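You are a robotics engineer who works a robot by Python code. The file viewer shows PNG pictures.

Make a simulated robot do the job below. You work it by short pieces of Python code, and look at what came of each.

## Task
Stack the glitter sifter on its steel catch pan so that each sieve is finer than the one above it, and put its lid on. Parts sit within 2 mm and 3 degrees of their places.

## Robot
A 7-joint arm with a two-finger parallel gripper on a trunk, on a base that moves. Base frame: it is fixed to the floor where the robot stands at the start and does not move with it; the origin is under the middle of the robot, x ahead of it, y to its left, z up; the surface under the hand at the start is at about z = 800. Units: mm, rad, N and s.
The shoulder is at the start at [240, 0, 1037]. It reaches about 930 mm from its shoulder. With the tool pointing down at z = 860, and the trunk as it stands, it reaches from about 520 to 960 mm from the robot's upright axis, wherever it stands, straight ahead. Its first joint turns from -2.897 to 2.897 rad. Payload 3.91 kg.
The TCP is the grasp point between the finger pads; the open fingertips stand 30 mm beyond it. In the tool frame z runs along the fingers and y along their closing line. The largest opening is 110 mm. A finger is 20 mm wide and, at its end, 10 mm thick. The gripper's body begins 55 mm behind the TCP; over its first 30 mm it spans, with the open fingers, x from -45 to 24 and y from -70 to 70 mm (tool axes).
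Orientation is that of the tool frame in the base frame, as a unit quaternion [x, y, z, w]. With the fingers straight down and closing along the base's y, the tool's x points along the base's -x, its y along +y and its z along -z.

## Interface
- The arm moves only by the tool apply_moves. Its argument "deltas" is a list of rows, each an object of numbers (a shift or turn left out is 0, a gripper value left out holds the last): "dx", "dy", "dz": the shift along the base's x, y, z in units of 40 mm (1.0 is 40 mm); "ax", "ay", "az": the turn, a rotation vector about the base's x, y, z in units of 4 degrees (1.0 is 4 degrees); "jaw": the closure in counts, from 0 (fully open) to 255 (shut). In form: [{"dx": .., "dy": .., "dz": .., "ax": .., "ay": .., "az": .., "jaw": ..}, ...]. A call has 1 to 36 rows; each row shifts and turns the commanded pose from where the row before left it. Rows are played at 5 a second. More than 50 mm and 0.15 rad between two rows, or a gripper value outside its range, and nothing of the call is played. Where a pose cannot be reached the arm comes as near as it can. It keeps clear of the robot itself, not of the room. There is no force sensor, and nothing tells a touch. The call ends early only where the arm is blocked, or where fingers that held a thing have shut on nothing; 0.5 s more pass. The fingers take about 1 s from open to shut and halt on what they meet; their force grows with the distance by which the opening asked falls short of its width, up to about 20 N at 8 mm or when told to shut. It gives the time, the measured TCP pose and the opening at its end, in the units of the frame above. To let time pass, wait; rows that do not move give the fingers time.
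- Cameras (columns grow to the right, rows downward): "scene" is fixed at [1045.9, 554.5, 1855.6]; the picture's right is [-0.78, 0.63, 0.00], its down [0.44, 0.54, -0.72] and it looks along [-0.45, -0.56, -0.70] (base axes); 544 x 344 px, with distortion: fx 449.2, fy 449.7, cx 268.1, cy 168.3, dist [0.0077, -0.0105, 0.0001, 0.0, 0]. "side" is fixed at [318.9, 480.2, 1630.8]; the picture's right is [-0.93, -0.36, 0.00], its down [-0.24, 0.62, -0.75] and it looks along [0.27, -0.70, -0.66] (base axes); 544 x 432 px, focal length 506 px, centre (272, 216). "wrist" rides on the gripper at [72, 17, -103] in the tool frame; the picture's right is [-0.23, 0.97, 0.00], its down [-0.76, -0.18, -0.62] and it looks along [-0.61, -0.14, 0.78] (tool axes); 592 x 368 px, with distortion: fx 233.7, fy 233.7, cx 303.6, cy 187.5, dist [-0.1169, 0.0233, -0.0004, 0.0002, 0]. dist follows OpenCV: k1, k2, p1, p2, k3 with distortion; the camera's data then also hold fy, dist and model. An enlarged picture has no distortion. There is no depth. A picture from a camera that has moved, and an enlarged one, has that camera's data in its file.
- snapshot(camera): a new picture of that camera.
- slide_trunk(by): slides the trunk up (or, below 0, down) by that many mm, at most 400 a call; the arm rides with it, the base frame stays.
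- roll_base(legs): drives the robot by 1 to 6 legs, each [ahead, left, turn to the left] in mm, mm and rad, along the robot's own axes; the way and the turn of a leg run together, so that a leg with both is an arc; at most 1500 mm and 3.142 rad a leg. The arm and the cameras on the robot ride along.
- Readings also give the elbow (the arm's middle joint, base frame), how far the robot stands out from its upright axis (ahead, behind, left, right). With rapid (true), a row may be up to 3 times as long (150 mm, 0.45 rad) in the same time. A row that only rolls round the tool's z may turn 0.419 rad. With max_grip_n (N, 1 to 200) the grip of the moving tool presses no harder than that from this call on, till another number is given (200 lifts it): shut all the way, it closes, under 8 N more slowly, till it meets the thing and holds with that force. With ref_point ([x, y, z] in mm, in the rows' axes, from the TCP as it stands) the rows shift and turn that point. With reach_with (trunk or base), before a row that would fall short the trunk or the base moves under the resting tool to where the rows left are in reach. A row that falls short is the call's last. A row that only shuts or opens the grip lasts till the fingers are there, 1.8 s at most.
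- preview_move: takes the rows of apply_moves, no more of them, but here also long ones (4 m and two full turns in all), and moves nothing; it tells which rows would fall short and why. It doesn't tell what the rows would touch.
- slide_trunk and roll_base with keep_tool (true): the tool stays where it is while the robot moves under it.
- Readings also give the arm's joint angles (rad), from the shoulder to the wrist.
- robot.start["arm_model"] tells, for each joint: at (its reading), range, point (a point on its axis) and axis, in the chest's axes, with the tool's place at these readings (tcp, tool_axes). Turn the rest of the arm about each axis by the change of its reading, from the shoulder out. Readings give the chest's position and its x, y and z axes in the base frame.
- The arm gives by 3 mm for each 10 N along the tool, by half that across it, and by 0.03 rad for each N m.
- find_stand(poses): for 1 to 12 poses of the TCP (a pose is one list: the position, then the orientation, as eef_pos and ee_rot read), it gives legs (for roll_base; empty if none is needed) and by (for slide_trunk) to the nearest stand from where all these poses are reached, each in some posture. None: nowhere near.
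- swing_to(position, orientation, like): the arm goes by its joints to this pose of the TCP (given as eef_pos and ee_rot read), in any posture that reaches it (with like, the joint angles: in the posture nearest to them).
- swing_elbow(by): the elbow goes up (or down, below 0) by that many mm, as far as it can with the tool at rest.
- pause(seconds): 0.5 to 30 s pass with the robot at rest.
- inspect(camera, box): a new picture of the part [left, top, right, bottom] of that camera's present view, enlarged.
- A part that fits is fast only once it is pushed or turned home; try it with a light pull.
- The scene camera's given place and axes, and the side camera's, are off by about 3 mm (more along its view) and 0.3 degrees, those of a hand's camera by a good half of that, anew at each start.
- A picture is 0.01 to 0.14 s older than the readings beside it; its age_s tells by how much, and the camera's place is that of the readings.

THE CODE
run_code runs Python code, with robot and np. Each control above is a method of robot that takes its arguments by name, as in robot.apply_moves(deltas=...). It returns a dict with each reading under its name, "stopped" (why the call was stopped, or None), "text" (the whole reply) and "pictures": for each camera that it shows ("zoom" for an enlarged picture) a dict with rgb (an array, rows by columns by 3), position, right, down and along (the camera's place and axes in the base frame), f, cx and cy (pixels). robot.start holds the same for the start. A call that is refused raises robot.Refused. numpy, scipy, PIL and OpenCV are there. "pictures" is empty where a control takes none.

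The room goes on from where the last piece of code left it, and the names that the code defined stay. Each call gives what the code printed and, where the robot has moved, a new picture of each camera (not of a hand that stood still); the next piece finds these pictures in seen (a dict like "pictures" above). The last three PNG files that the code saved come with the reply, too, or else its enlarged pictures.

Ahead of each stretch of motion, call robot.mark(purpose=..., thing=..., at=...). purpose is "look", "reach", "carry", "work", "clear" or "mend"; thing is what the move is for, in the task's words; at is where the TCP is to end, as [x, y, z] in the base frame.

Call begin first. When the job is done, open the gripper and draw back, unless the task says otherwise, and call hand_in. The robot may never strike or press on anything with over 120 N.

Request:
begin()

```text
The code runs in /workdir/runs/start0.
time: 0.0
eef_pos: [482.9, -459.7, 1025.6]
ee_rot: [0.0, 1.0, 0.0, 0.0]
gripper_width: 110.2
joint angles: [0.246, 1.861, 1.349, 1.588, 1.271, 1.778, 1.243]
elbow: [563.8, -119.6, 1144.4]
trunk travel left (down, up): [-552.0, 131.0]
robot x, y, heading: [1.1, -3.4, -0.002]
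stands out: [632.0, 340.0, 340.0, 529.0]
chest position: [139.9, 0.2, 1037.3]
chest axes: [[1.0, 0.0, 0.0], [0.0, 1.0, 0.0], [0.0, 0.0, 1.0]]
at 0 s; pictures: scene, wrist, side
```

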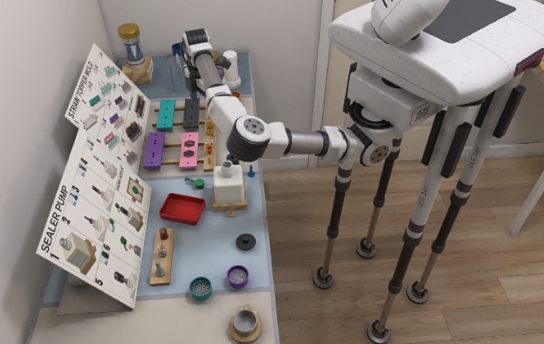

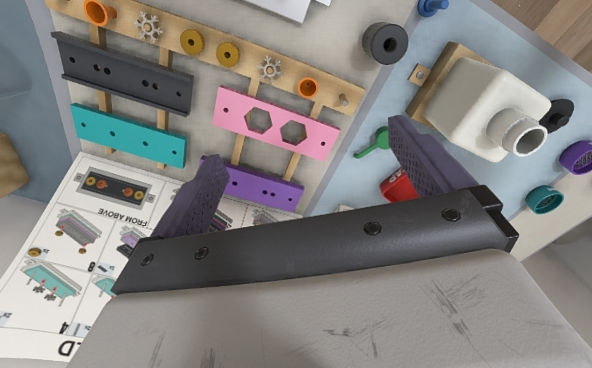

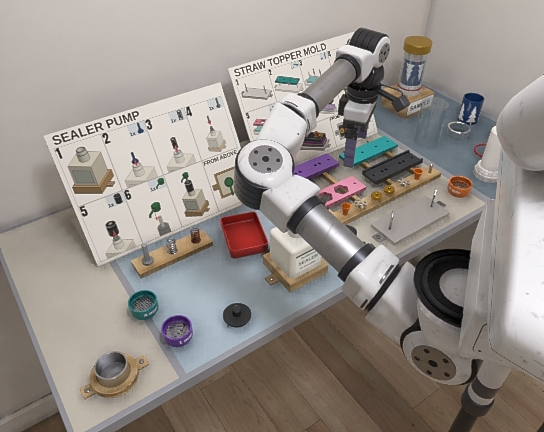

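```python
print(robot.start.keys())
print(robot.start['arm_model'])
from PIL import Image
def sv(p,n): Image.fromarray(p['rgb']).save(n)
r=robot.inspect(camera='side',box=[70,270,270,420]); print(r['text']); sv(r['pictures']['zoom'],'a.png')
print({k:v for k,v in r['pictures']['zoom'].items() if k!='rgb'}, r['pictures']['zoom']['rgb'].shape)
r=robot.inspect(camera='side',box=[370,20,544,220]); sv(r['pictures']['zoom'],'b.png')
r=robot.inspect(camera='scene',box=[160,220,300,344]); sv(r['pictures']['zoom'],'c.png')
```

```text
dict_keys(['stopped', 'text', 'time', 'eef_pos', 'ee_rot', 'gripper_width', 'joint angles', 'elbow', 'trunk travel left (down, up)', 'robot x, y, heading', 'stands out', 'chest position', 'chest axes', 'pictures', 'arm_model'])
{'at': [0.24662, 1.86087, 1.34896, 1.58877, 1.27008, 1.77779, 1.2425], 'range': [[-2.86234, 2.86234], [-1.15192, 2.16421], [-2.56563, 2.56563], [0.03491, 2.56563], [-2.86234, 2.86234], [-2.00713, 2.00713], [-3.00197, 3.00197]], 'point': [[100.0, 0.0, 100.0], [100.0, 0.0, 0.0], [200.4, -25.3, 30.9], [424.0, -117.0, 110.4], [420.2, -232.6, 144.3], [342.9, -459.3, 194.7], [342.9, -459.3, 124.7]], 'axis': [[0.0, 0.0, -1.0], [-0.2441, -0.9698, 0.0], [0.9293, -0.2339, 0.286], [0.2169, -0.2815, -0.9347], [-0.3158, -0.9263, 0.2056], [0.9465, -0.3227, -0.0001], [-0.0002, -0.0001, -1.0]], 'slides': [False, False, False, False, False, False, False], 'tcp': [342.8, -459.3, -10.3], 'tool_axes': [[-1.0, 0.0004, 0.0002], [0.0004, 1.0, -0.0001], [-0.0002, -0.0001, -1.0]]}
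2.72 times; it has an f, cx and cy of its own
{'position': array([ 318.9,  480.2, 1630.8]), 'right': array([-0.9338, -0.3579,  0.    ]), 'down': array([-0.2365,  0.6169, -0.7507]), 'along': array([ 0.2687, -0.7009, -0.6607]), 'f': 1375.6, 'cx': 549.4, 'cy': -134.9, 'age_s': 0.073} (432, 544, 3)
at 0 s; pictures: a.png, b.png, c.png
```

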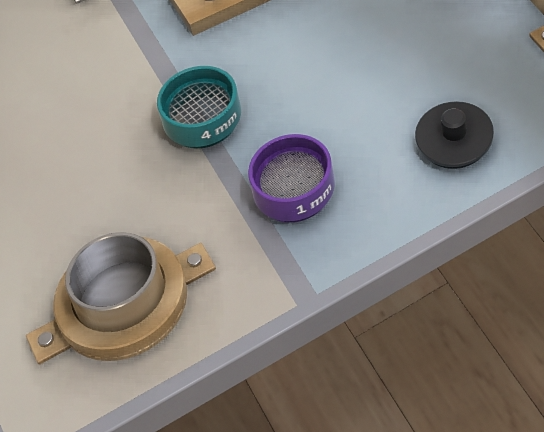

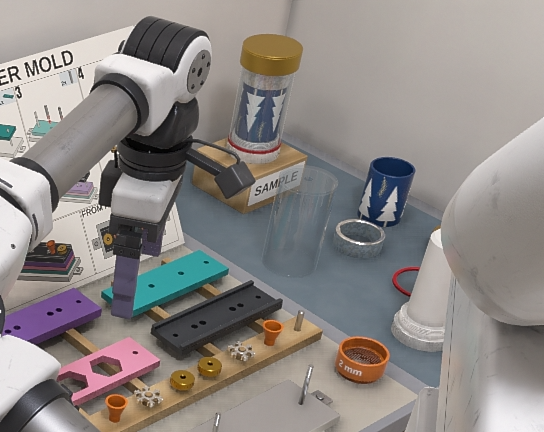

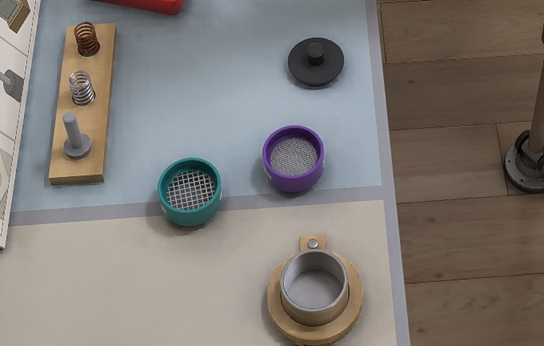

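```python
r=robot.inspect(camera='scene',box=[100,10,280,130]); sv(r['pictures']['zoom'],'a.png')
r=robot.inspect(camera='scene',box=[120,110,290,230]); sv(r['pictures']['zoom'],'b.png')
r=robot.inspect(camera='side',box=[290,130,490,280]); sv(r['pictures']['zoom'],'c.png')
```

```text
at 0 s; pictures: a.png, b.png, c.png
```

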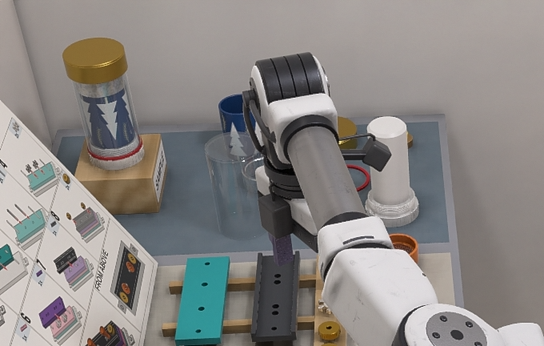

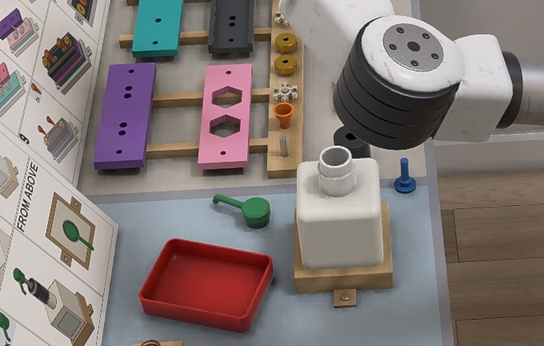

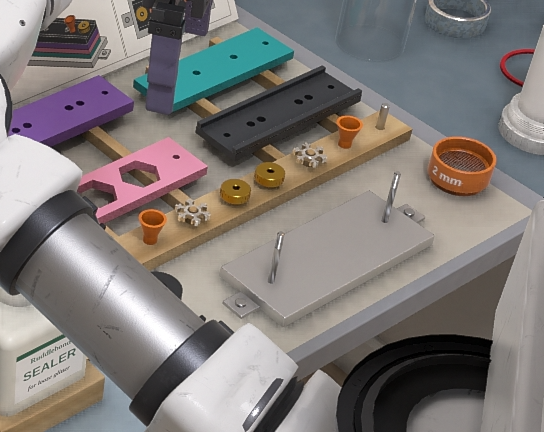

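```python
Z={}
for n,b in dict(pan=[70,335,160,407],sv=[115,280,205,352],lid=[192,279,282,351],org=[415,150,505,222]).items():
    r=robot.inspect(camera='side',box=b); Z['side_'+n]=r['pictures']['zoom']
def up(p,n,s=2): Image.fromarray(p['rgb']).resize((p['rgb'].shape[1]*s,p['rgb'].shape[0]*s),Image.BICUBIC).save(n)
up(Z['side_pan'],'a.png');up(Z['side_sv'],'b.png');up(Z['side_org'],'c.png')
```

```text
at 0 s; pictures: a.png, b.png, c.png
```

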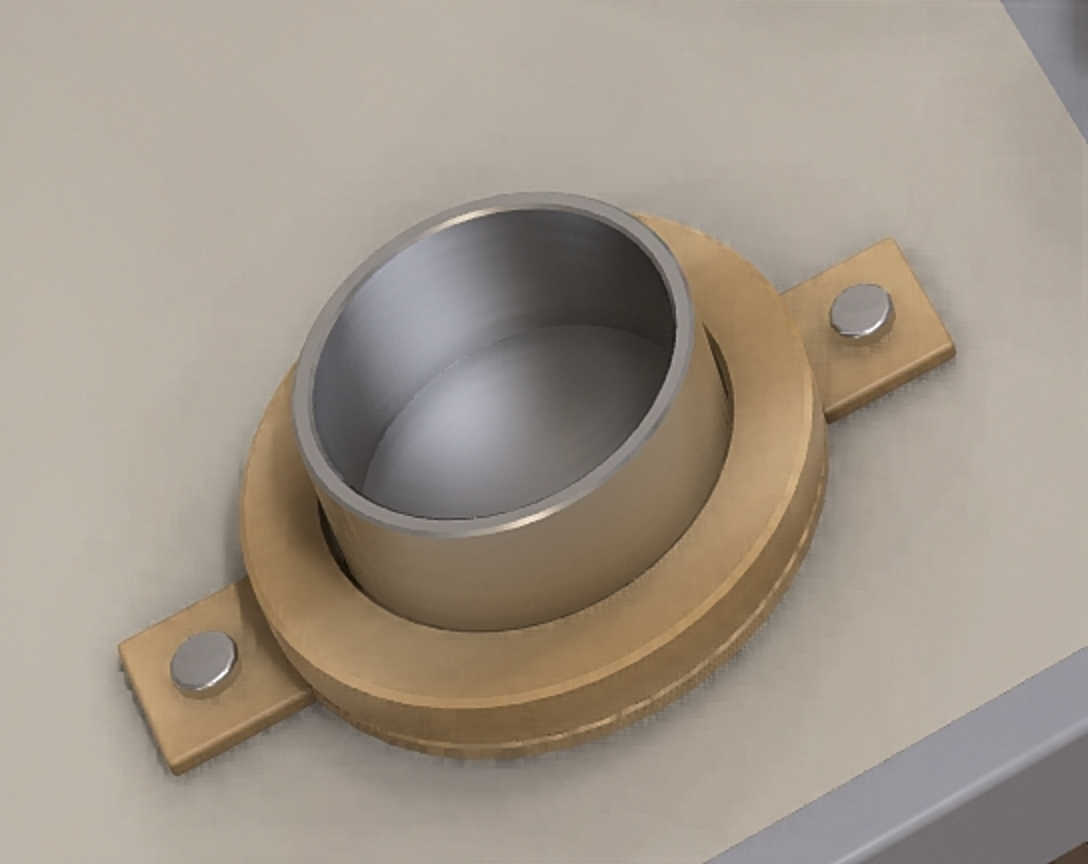

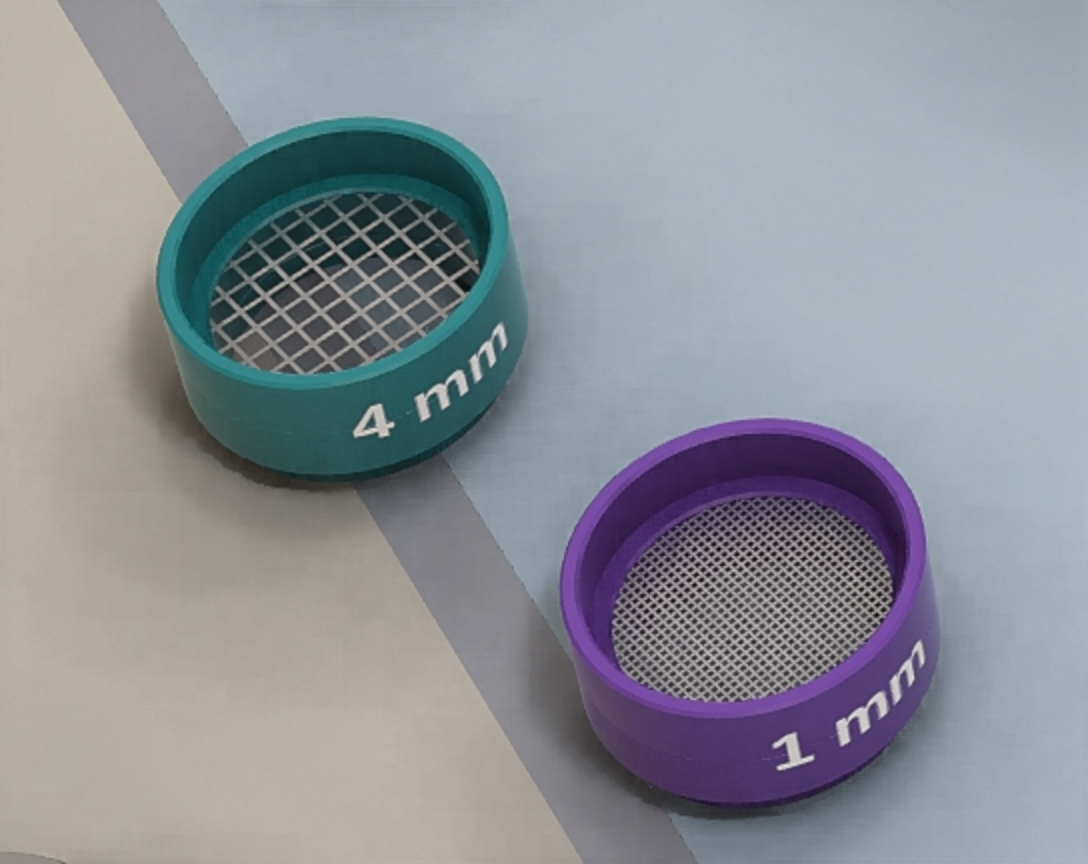

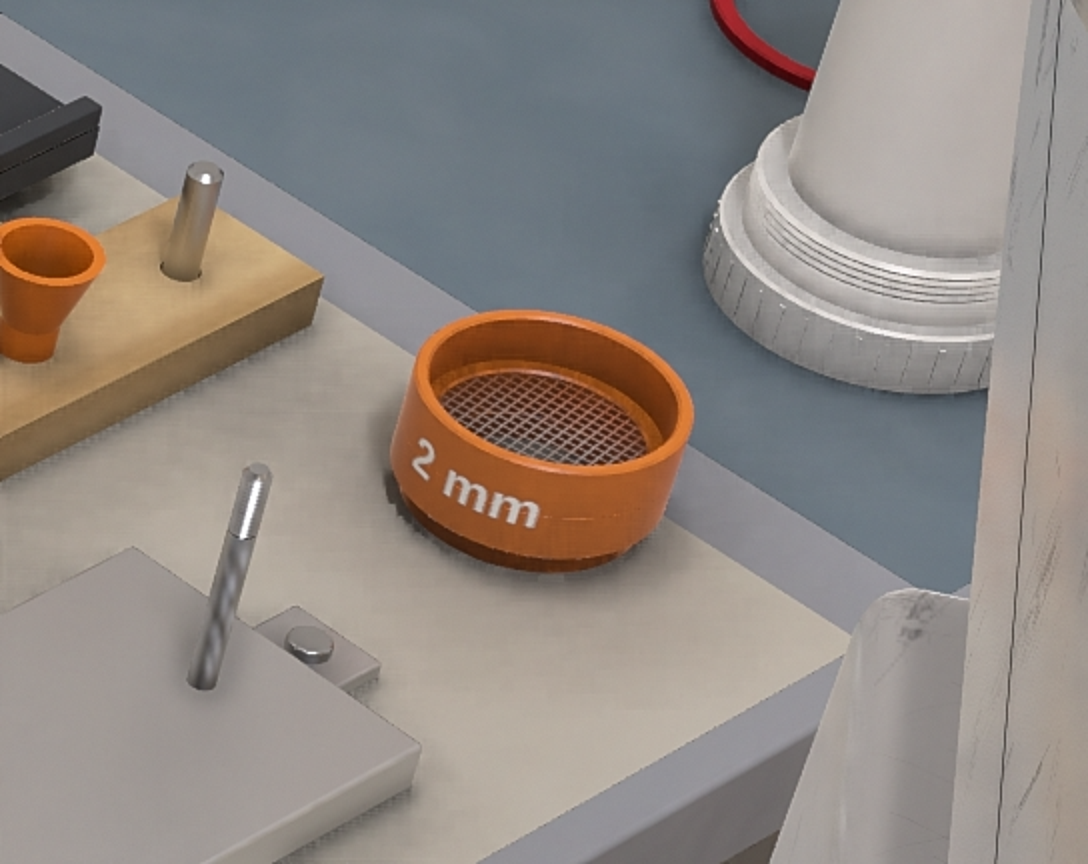

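```python
for n,b in dict(pan=[200,287,290,344],sv=[175,255,265,312],lid=[200,213,290,270],org=[185,60,275,117]).items():
    r=robot.inspect(camera='scene',box=b); Z['scene_'+n]=r['pictures']['zoom']
up(Z['scene_pan'],'a.png');up(Z['scene_sv'],'b.png');up(Z['side_lid'],'c.png')
for k,v in Z.items(): print(k,v['f'],v['cx'],v['cy'],v['rgb'].shape)
for k,v in robot.start['pictures'].items(): print(k,{a:b for a,b in v.items() if a!='rgb'})
```

```text
side_pan 3034.4 1214.0 -714.0 (432, 544, 3)
side_sv 3034.4 944.0 -384.0 (432, 544, 3)
side_lid 3034.4 482.0 -378.0 (432, 544, 3)
side_org 3034.4 -856.0 396.0 (432, 544, 3)
scene_pan 2715.7 411.5 -715.5 (346, 544, 3)
scene_sv 2718.2 562.7 -523.1 (346, 544, 3)
scene_lid 2715.7 411.5 -269.1 (346, 544, 3)
scene_org 2718.2 502.4 654.9 (346, 544, 3)
scene {'position': array([1045.9,  554.5, 1855.6]), 'right': array([-0.7783,  0.6279,  0.    ]), 'down': array([ 0.4375,  0.5423, -0.7173]), 'along': array([-0.4504, -0.5582, -0.6968]), 'f': 449.2, 'cx': 268.1, 'cy': 168.3, 'fy': 449.7, 'dist': array([ 0.0077, -0.0105,  0.0001,  0.    ,  0.    ]), 'model': 'radial', 'age_s': 0.063}
wrist {'position': array([ 408.1, -442.6, 1130.1]), 'right': array([2.271e-01, 9.739e-01, 1.000e-04]), 'down': array([ 0.7621, -0.1778,  0.6225]), 'along': array([ 0.6062, -0.1413, -0.7827]), 'f': 233.7, 'cx': 303.6, 'cy': 187.5, 'fy': 233.7, 'dist': array([-0.1169,  0.0233, -0.0004,  0.0002,  0.    ]), 'model': 'radial', 'age_s': 0.028}
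side {'position': array([ 318.9,  480.2, 1630.8]), 'right': array([-0.9338, -0.3579,  0.    ]), 'down': array([-0.2365,  0.6169, -0.7507]), 'along': array([ 0.2687, -0.7009, -0.6607]), 'f': 505.7, 'cx': 272.0, 'cy': 216.0, 'age_s': 0.073}
at 0 s; pictures: a.png, b.png, c.png
```

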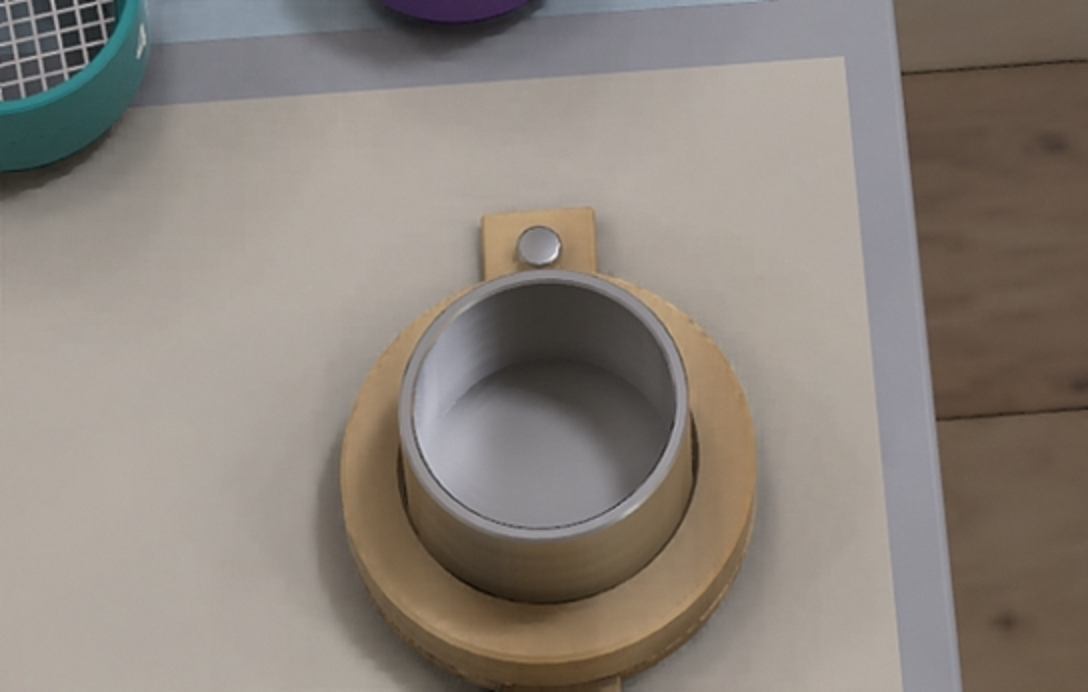

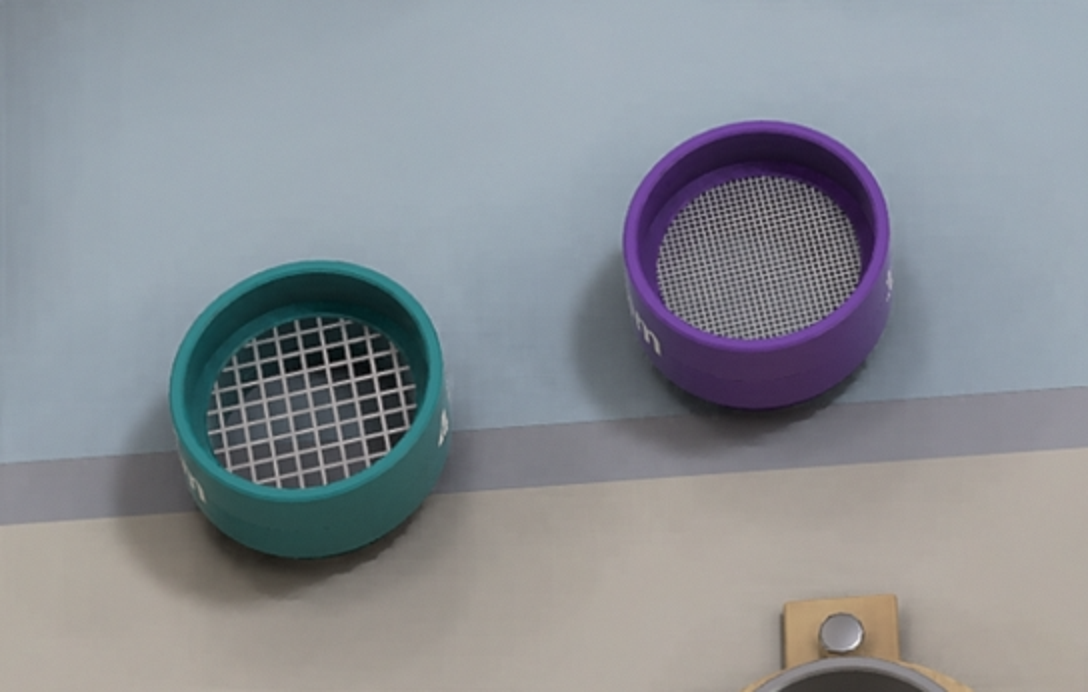

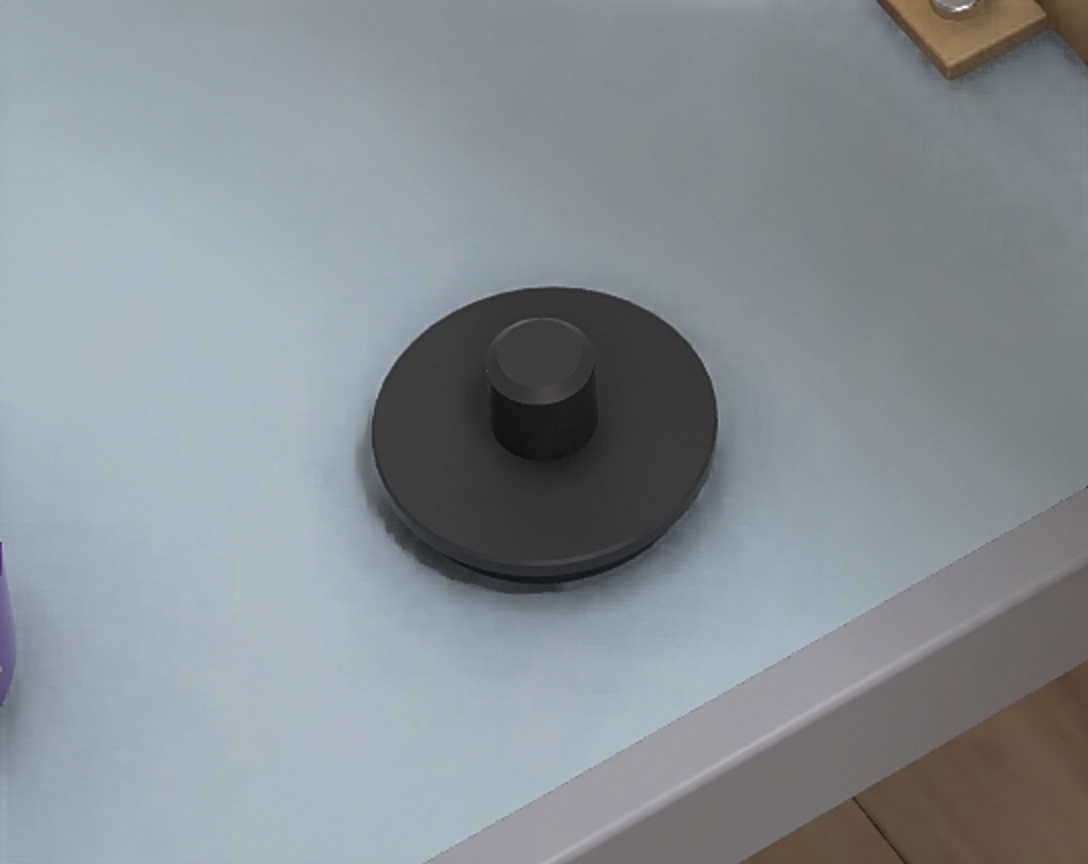

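```python
import cv2
from scipy.optimize import least_squares
from scipy.spatial.transform import Rotation as Rot
from scipy.ndimage import map_coordinates, gaussian_filter
def camR(p): return np.array([p['right'],p['down'],p['along']],float)
def proj(p,P):
    P=np.atleast_2d(np.asarray(P,float)); q=(P-p['position'])@camR(p).T
    x=q[:,0]/q[:,2]; y=q[:,1]/q[:,2]
    if 'dist' in p and p['dist'] is not None:
        k1,k2,p1,p2,k3=p['dist']; r2=x*x+y*y; d=1+k1*r2+k2*r2**2+k3*r2**3
        x,y=x*d+2*p1*x*y+p2*(r2+2*x*x), y*d+p1*(r2+2*y*y)+2*p2*x*y
    return np.c_[p['cx']+p['f']*x,p['cy']+p.get('fy',p['f'])*y]
def ray(p,u,v):
    x=(u-p['cx'])/p['f']; y=(v-p['cy'])/p.get('fy',p['f'])
    if 'dist' in p and p['dist'] is not None:
        x,y=cv2.undistortPointsIter(np.array([[[x,y]]],float),np.eye(3),np.array(p['dist'],float),None,None,(3,100,1e-9))[0,0]
    d=np.array([x,y,1.0])@camR(p); return d/np.linalg.norm(d)
def onz(p,u,v,z):
    d=ray(p,u,v); return p['position']+d*(z-p['position'][2])/d[2]
def tri(obs):
    A=np.zeros((3,3));b=np.zeros(3)
    for p,u,v in obs:
        d=ray(p,u,v);M=np.eye(3)-np.outer(d,d);A+=M;b+=M@p['position']
    X=np.linalg.solve(A,b)
    return X,[float(np.linalg.norm(np.cross(X-p['position'],ray(p,u,v)))) for p,u,v in obs]
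np.set_printoptions(precision=2,suppress=True,linewidth=150)
print('pan',tri([(Z['side_pan'],493/2,364/2),(Z['scene_pan'],544/2,405/2)]))
print('teal',tri([(Z['side_sv'],333/2,252/2),(Z['scene_sv'],306/2,381/2)]))
print('purple',tri([(Z['side_sv'],743/2,568/2),(Z['scene_sv'],756/2,236/2)]))
print('screw',tri([(Z['side_pan'],861/2,309/2),(Z['scene_pan'],539/2,245/2)]))
up(Z['scene_lid'],'a.png');up(Z['scene_org'],'b.png')
```

```text
pan (array([762.92, 116.98, 842.4 ]), [1.52865646528494, 1.5286564652849945])
teal (array([793.98, -33.89, 832.89]), [1.2527139906575238, 1.2527139906574982])
purple (array([698.65,  -2.29, 832.88]), [1.559435703379051, 1.5594357033790756])
screw (array([733.43,  73.83, 810.41]), [1.4976947267817347, 1.497694726781697])
at 0 s; pictures: a.png, b.png
```

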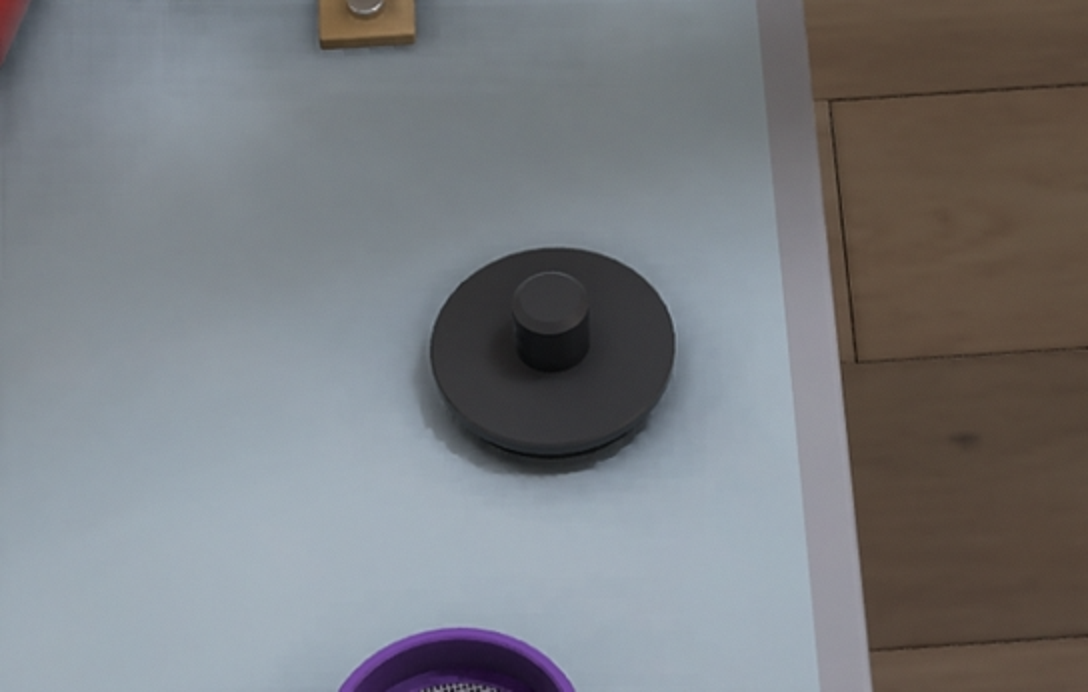

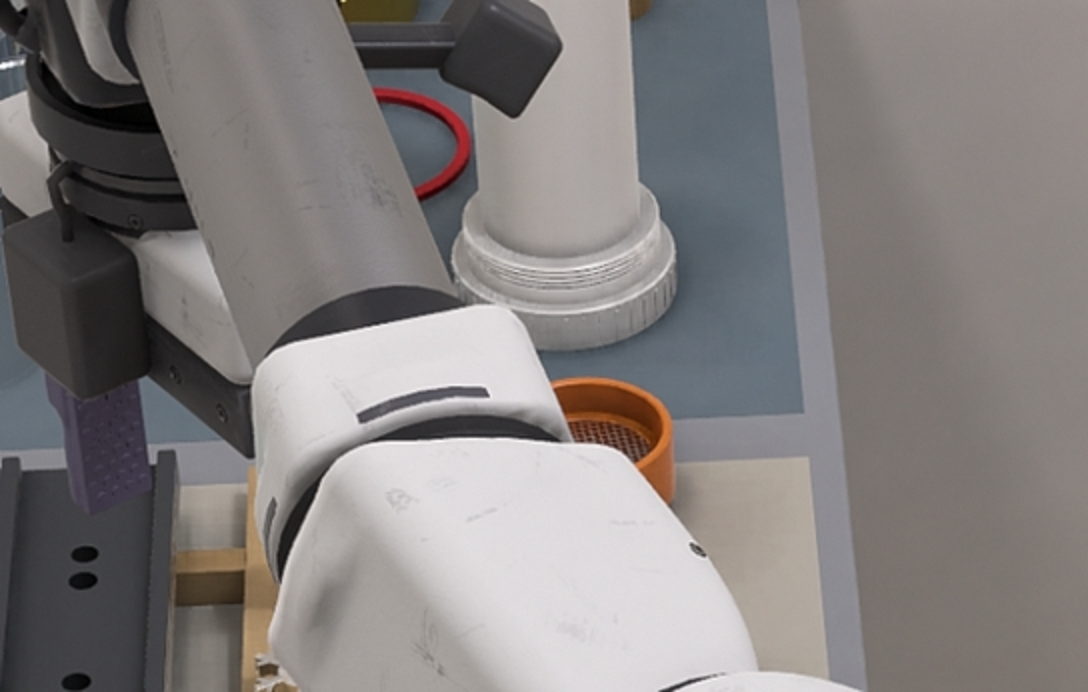

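```python
print('lid knob',tri([(Z['side_lid'],540/2,353/2),(Z['scene_lid'],550/2,297/2)]))
print('lid plate',tri([(Z['side_lid'],545/2,425/2),(Z['scene_lid'],553/2,346/2)]))
print('org',onz(Z['side_org'],553/2,392/2,833))
def circ(c,r,n=180,a0=0,a1=2*np.pi):
    t=np.linspace(a0,a1,n); return np.c_[c[0]+r*np.cos(t),c[1]+r*np.sin(t),np.full(n,c[2])]
def fitpts(p,pts,z,s=2):
    P=np.array([onz(p,u/s,v/s,z) for u,v in pts])
    f=lambda x: np.hypot(P[:,0]-x[0],P[:,1]-x[1])-x[2]
    r=least_squares(f,[*P[:,:2].mean(0),30]); return r.x,np.abs(r.fun).max()
print('pan o',fitpts(Z['side_pan'],[(292,400),(540,191),(695,330),(445,537)],842.4))
print('pan i',fitpts(Z['side_pan'],[(313,400),(535,209),(676,325),(450,519)],842.4))
print('pur o',fitpts(Z['side_sv'],[(560,595),(775,418),(927,545),(715,718)],832.9))
print('pur i',fitpts(Z['side_sv'],[(579,592),(772,433),(908,545),(718,702)],832.9))
print('teal o',fitpts(Z['side_sv'],[(156,285),(365,117),(510,225),(300,389)],832.9))
print('org o',fitpts(Z['side_org'],[(414,370),(520,310),(693,412),(585,476)],832.9))
print('lid o',fitpts(Z['side_lid'],[(372,430),(550,287),(718,420),(540,565)],812))
print('knob',fitpts(Z['side_lid'],[(486,363),(541,318),(595,360),(540,404)],828))
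S=robot.start['pictures']
for n,(u,v) in dict(e1=(66,432),e2=(344,282),e3=(487,205),tbl_corner=(0,233),board1=(100,263),board1b=(250,200),bottle=(295,265),white=(487,178),glass=(428,146)).items(): print(n,onz(S['side'],u,v,800))
# top-down ortho view
def ortho(p,z,x0=-50,x1=1150,y0=-1000,y1=350,s=1.4):
    xs=np.arange(x1,x0,-s); ys=np.arange(y1,y0,-s)
    X,Y=np.meshgrid(xs,ys,indexing='ij'); uv=proj(p,np.c_[X.ravel(),Y.ravel(),np.full(X.size,z)])
    im=cv2.remap(p['rgb'],uv[:,0].reshape(X.shape).astype('f4'),uv[:,1].reshape(X.shape).astype('f4'),cv2.INTER_LINEAR)
    for x in range(0,x1,100):
        cv2.line(im,(0,int((x1-x)/s)),(12,int((x1-x)/s)),(255,255,0)); cv2.putText(im,str(x),(14,int((x1-x)/s)),0,0.4,(255,255,0))
    for y in range(y0,y1,100):
        cv2.line(im,(int((y1-y)/s),0),(int((y1-y)/s),12),(255,255,0)); cv2.putText(im,str(y),(int((y1-y)/s),24),0,0.4,(255,255,0))
    return im
Image.fromarray(ortho(S['side'],800)).save('a.png');Image.fromarray(ortho(S['scene'],800)).save('b.png')
```

```text
lid knob (array([610.16, -85.69, 832.  ]), [1.706091360010651, 1.7060913600104157])
lid plate (array([610.14, -85.6 , 813.09]), [1.7549082758194243, 1.754908275819541])
org [ 235.07 -662.08  833.  ]
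pan o (array([762.79, 117.98,  28.88]), np.float64(0.004204429241617902))
pan i (array([762.61, 118.06,  25.94]), np.float64(0.06136216023669405))
pur o (array([698.54,  -1.1 ,  28.94]), np.float64(0.005087763501094855))
pur i (array([698.54,  -1.07,  25.95]), np.float64(0.0032772912002592136))
teal o (array([793.79, -32.78,  28.97]), np.float64(0.09235507769951923))
org o (array([ 235.09, -662.35,   29.07]), np.float64(0.16447476294750274))
lid o (array([610.46, -84.6 ,  28.86]), np.float64(0.03827794288222108))
knob (array([610.68, -85.  ,   8.97]), np.float64(0.04729403887847816))
e1 [782.89 233.33 800.  ]
e2 [ 433.75 -254.97  800.  ]
e3 [ 160.1  -636.97  800.  ]
tbl_corner [1243.05 -110.45  800.  ]
board1 [ 960.74 -113.31  800.  ]
board1b [ 732.13 -439.16  800.  ]
bottle [ 549.2  -264.47  800.  ]
white [ 166.93 -756.35  800.  ]
glass [ 338.86 -857.79  800.  ]
at 0 s; pictures: a.png, b.png
```

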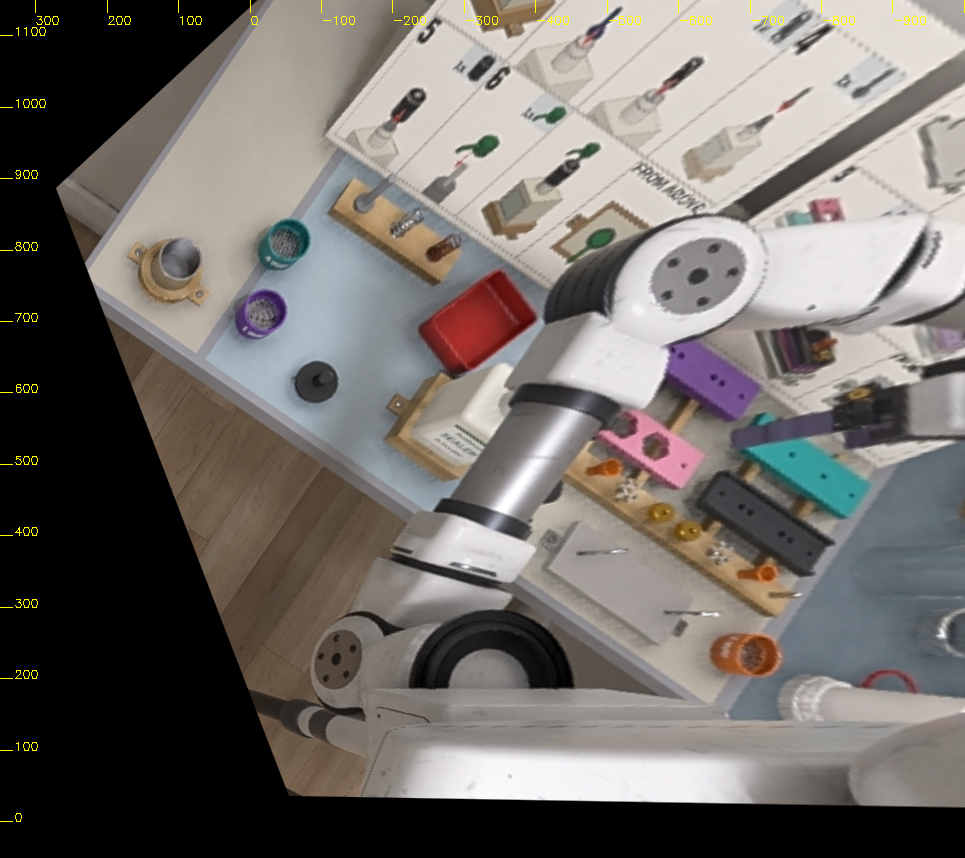

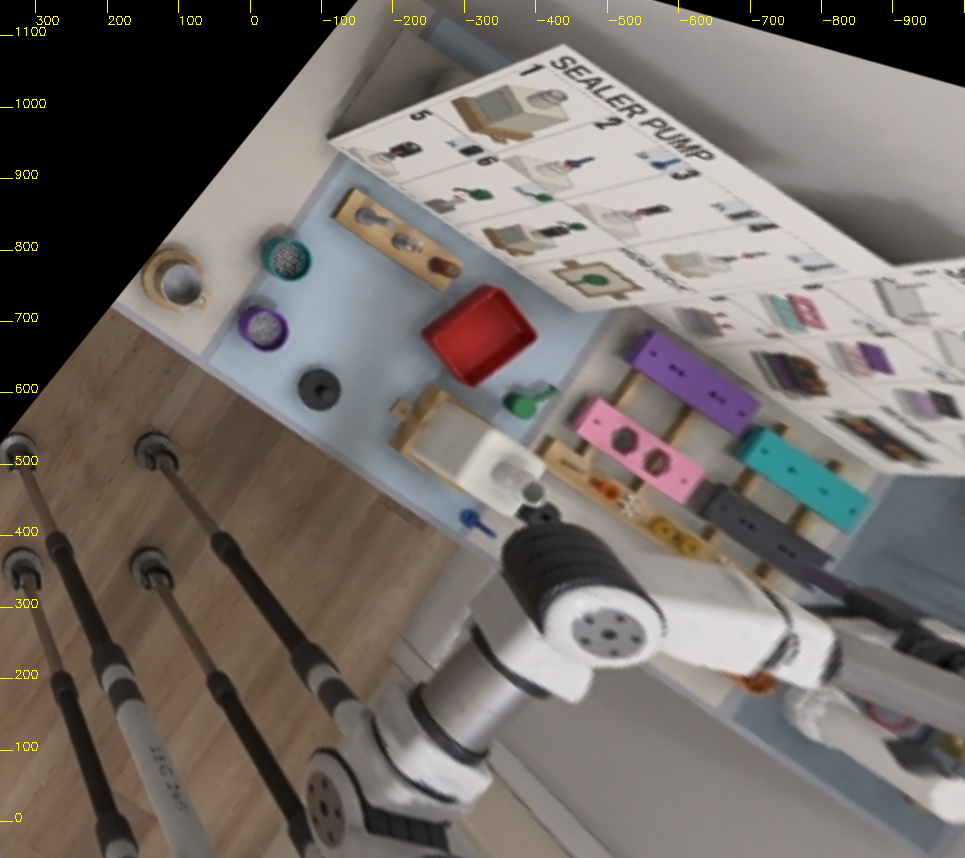

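```python
# scene zoom b earlier: box [120,110,290,230]; use fresh zooms for exact data
zb=robot.inspect(camera='scene',box=[120,110,290,230])['pictures']['zoom']
za=robot.inspect(camera='scene',box=[100,10,280,130])['pictures']['zoom']
print('bottle neck',tri([(zb,335,156),(S['wrist'],529,138)]))
print('purple w',tri([(Z['side_sv'],743/2,568/2),(Z['scene_sv'],756/2,236/2)]), proj(S['wrist'],[[698.6,-2.3,833],[794,-34,833]]))
wb=onz(Z['scene_org'],565/2,258/2,815); print('white base',wb, onz(Z['scene_org'],677/2,258/2,815))
for z in (900,920,940,960): print(z,onz(za,387,126,z))
print('pin1',onz(Z['side_org'],202/2,682/2,810),[onz(Z['side_org'],257/2,468/2,z) for z in (850,860,870)])
print('pin2',onz(Z['side_org'],181/2,270/2,812),[onz(Z['side_org'],205/2,168/2,z) for z in (830,840,850)])

def smooth_path(ctrl,vmax=45.,acc=14.,v0=None,vend=None):
    """Bezier through control points, sampled per row with ease in/out"""
    from scipy.special import comb
    C=np.array(ctrl,float); n=len(C)-1; t=np.linspace(0,1,1001)
    B=sum(comb(n,i)*(t**i*(1-t)**(n-i))[:,None]*C[i] for i in range(n+1))
    s=np.r_[0,np.cumsum(np.linalg.norm(np.diff(B,axis=0),axis=1))]; L=s[-1]
    v0=v0 or acc*0.7; vend=vend or acc*0.5
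    for N in range(1,200):
        k=np.arange(N); v=np.minimum(vmax,np.minimum(v0+acc*k,vend+acc*0.75*(N-1-k)))
        if v.sum()>=L: break
    v=v*L/v.sum(); ss=np.r_[0,np.cumsum(v)]
    return np.array([np.interp(ss,s,B[:,j]) for j in range(3)]).T, ss/max(L,1e-9)
def jawc(w): return float(np.clip(255*(1-w/110.),0,255))
def mkrows(P,fr,rot=None,jaw=None,jaw0=None):
    rows=[]
    for i in range(1,len(P)):
        d=(P[i]-P[i-1])/40; r=dict(dx=float(d[0]),dy=float(d[1]),dz=float(d[2]))
        if rot is not None:
            a=np.degrees(rot)*(fr[i]-fr[i-1])/4; r.update(ax=float(a[0]),ay=float(a[1]),az=float(a[2]))
        if jaw is not None: r['jaw']=float(jaw)
        rows.append(r)
    return rows
p0=np.array(robot.start['eef_pos']); tgt=np.array([698.6,-2.3,888])
P,fr=smooth_path([p0,[590,-230,1045],[698.6,-2.3,1040],tgt]); print(P)
rows=mkrows(P,fr,jaw=jawc(82))
print(robot.preview_move(deltas=rows)['text'])
```

```text
bottle neck (array([ 540.85, -258.72,  949.31]), [2.6656597139397045, 2.665659713939673])
purple w (array([698.65,  -2.29, 832.88]), [1.559435703379051, 1.5594357033790756]) [[590.35 163.07]
 [548.37 205.76]]
white base [ 165.56 -776.82  815.  ] [ 135.66 -752.69  815.  ]
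900 [ 124.99 -838.13  900.  ]
920 [ 144.26 -808.98  920.  ]
940 [ 163.53 -779.83  940.  ]
960 [ 182.81 -750.69  960.  ]
pin1 [ 291.61 -566.21  810.  ] [array([ 291.67, -589.12,  850.  ]), array([ 292.02, -575.43,  860.  ]), array([ 292.37, -561.73,  870.  ])]
pin2 [ 315.83 -708.72  812.  ] [array([ 316.22, -723.9 ,  830.  ]), array([ 316.26, -708.87,  840.  ]), array([ 316.29, -693.83,  850.  ])]
[[ 482.9  -459.7  1025.6 ]
 [ 486.78 -451.38 1026.29]
 [ 496.21 -431.19 1027.88]
 [ 511.21 -399.1  1030.08]
 [ 529.12 -360.88 1032.11]
 [ 547.06 -322.64 1033.36]
 [ 565.04 -284.41 1033.63]
 [ 583.04 -246.2  1032.67]
 [ 601.04 -208.05 1030.15]
 [ 618.98 -170.08 1025.6 ]
 [ 636.78 -132.47 1018.29]
 [ 654.22  -95.66 1007.13]
 [ 670.82  -60.7   990.31]
 [ 685.34  -30.15  965.24]
 [ 694.25  -11.43  935.84]
 [ 697.71   -4.17  910.88]
 [ 698.53   -2.45  894.57]
 [ 698.6    -2.3   888.  ]]
every row is in reach
at 0 s; pictures: scene, wrist, side, 016_zoom.png, 017_zoom.png
```

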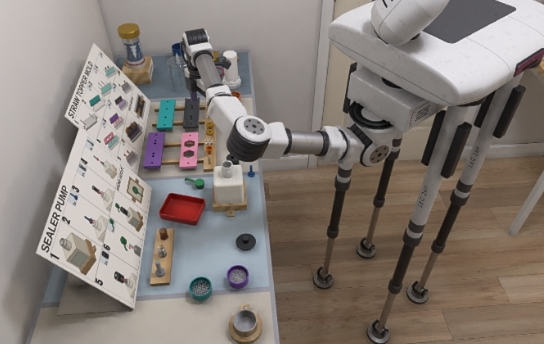

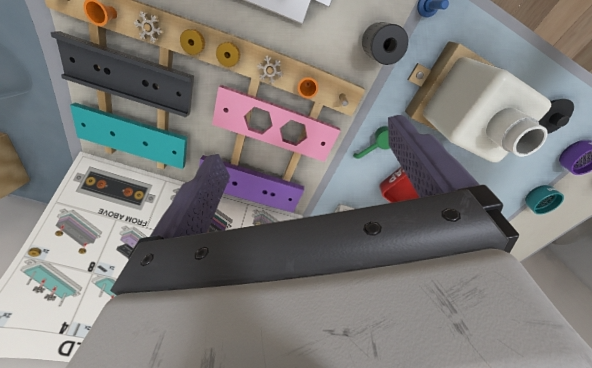

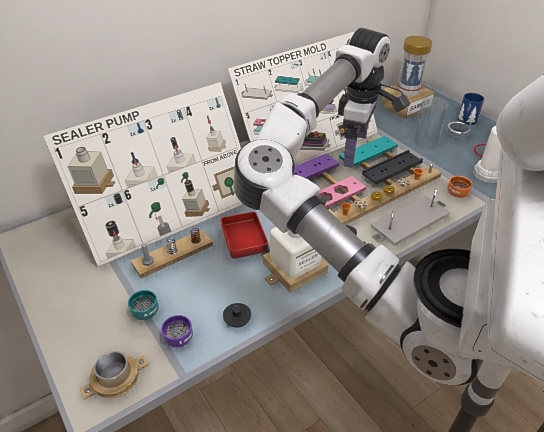

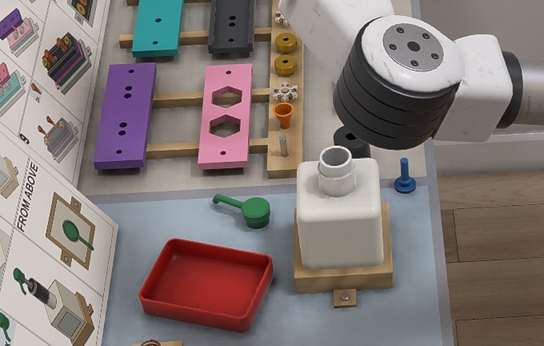

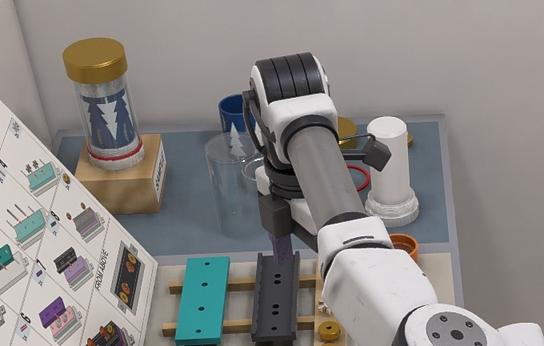

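```python
robot.mark(purpose='reach',thing='1 mm sieve',at=[698.6,-2.3,843])
r=robot.apply_moves(deltas=rows); print(r['text'])
cmd=tgt.copy(); last=r
```

```text
time: 3.9
eef_pos: [699.1, -2.1, 890.0]
ee_rot: [0.0, 1.0, 0.0, 0.0]
gripper_width: 81.8
joint angles: [-0.976, 1.677, 1.491, 1.944, 1.442, 1.607, 2.166]
elbow: [471.2, 276.7, 1076.5]
joints allow a turn about the tool's z of: [0.698, -5.236]
trunk travel left (down, up): [-552.0, 131.0]
robot x, y, heading: [1.1, -3.4, -0.002]
stands out: [750.0, 340.0, 343.0, 340.0]
chest position: [139.9, 0.2, 1036.9]
chest axes: [[1.0, 0.0, 0.0], [0.0, 1.0, 0.0], [0.0, 0.0, 1.0]]
at 4 s; pictures: scene, wrist, side
```

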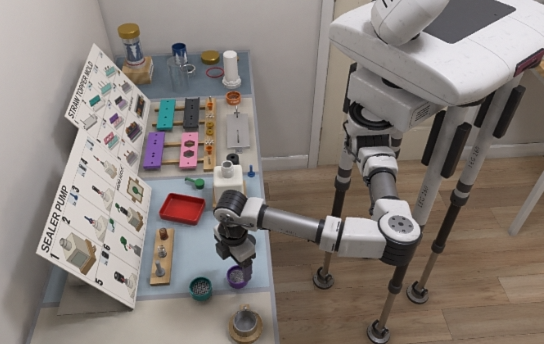

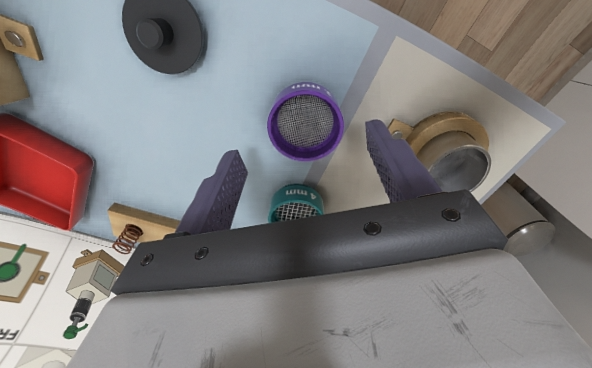

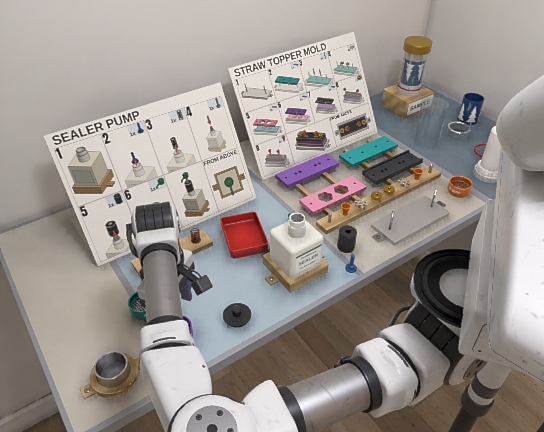

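```python
print(last['ee_rot'],last['eef_pos'])
def zoom(cam,box): return robot.inspect(camera=cam,box=[int(b) for b in box])['pictures']['zoom']
up(zoom('scene',[100,15,280,135]),'a.png')
Z['scene_org']=zoom('scene',[188,68,278,125])
W1=zoom('wrist',[215,65,395,177]); up(W1,'b.png'); print({k:v for k,v in W1.items() if k!='rgb'})
W1p=zoom('wrist',[370,100,530,200]); up(W1p,'c.png')
```

```text
[0.0, 1.0, 0.0, 0.0] [699.1, -2.1, 890.0]
{'position': array([626.3,  14.6, 993. ]), 'right': array([ 0.23,  0.97, -0.  ]), 'down': array([ 0.76, -0.18,  0.62]), 'along': array([ 0.61, -0.14, -0.78]), 'f': 730.7, 'cx': 291.2, 'cy': 404.4, 'age_s': 0.024}
at 4 s; pictures: a.png, b.png, c.png
```

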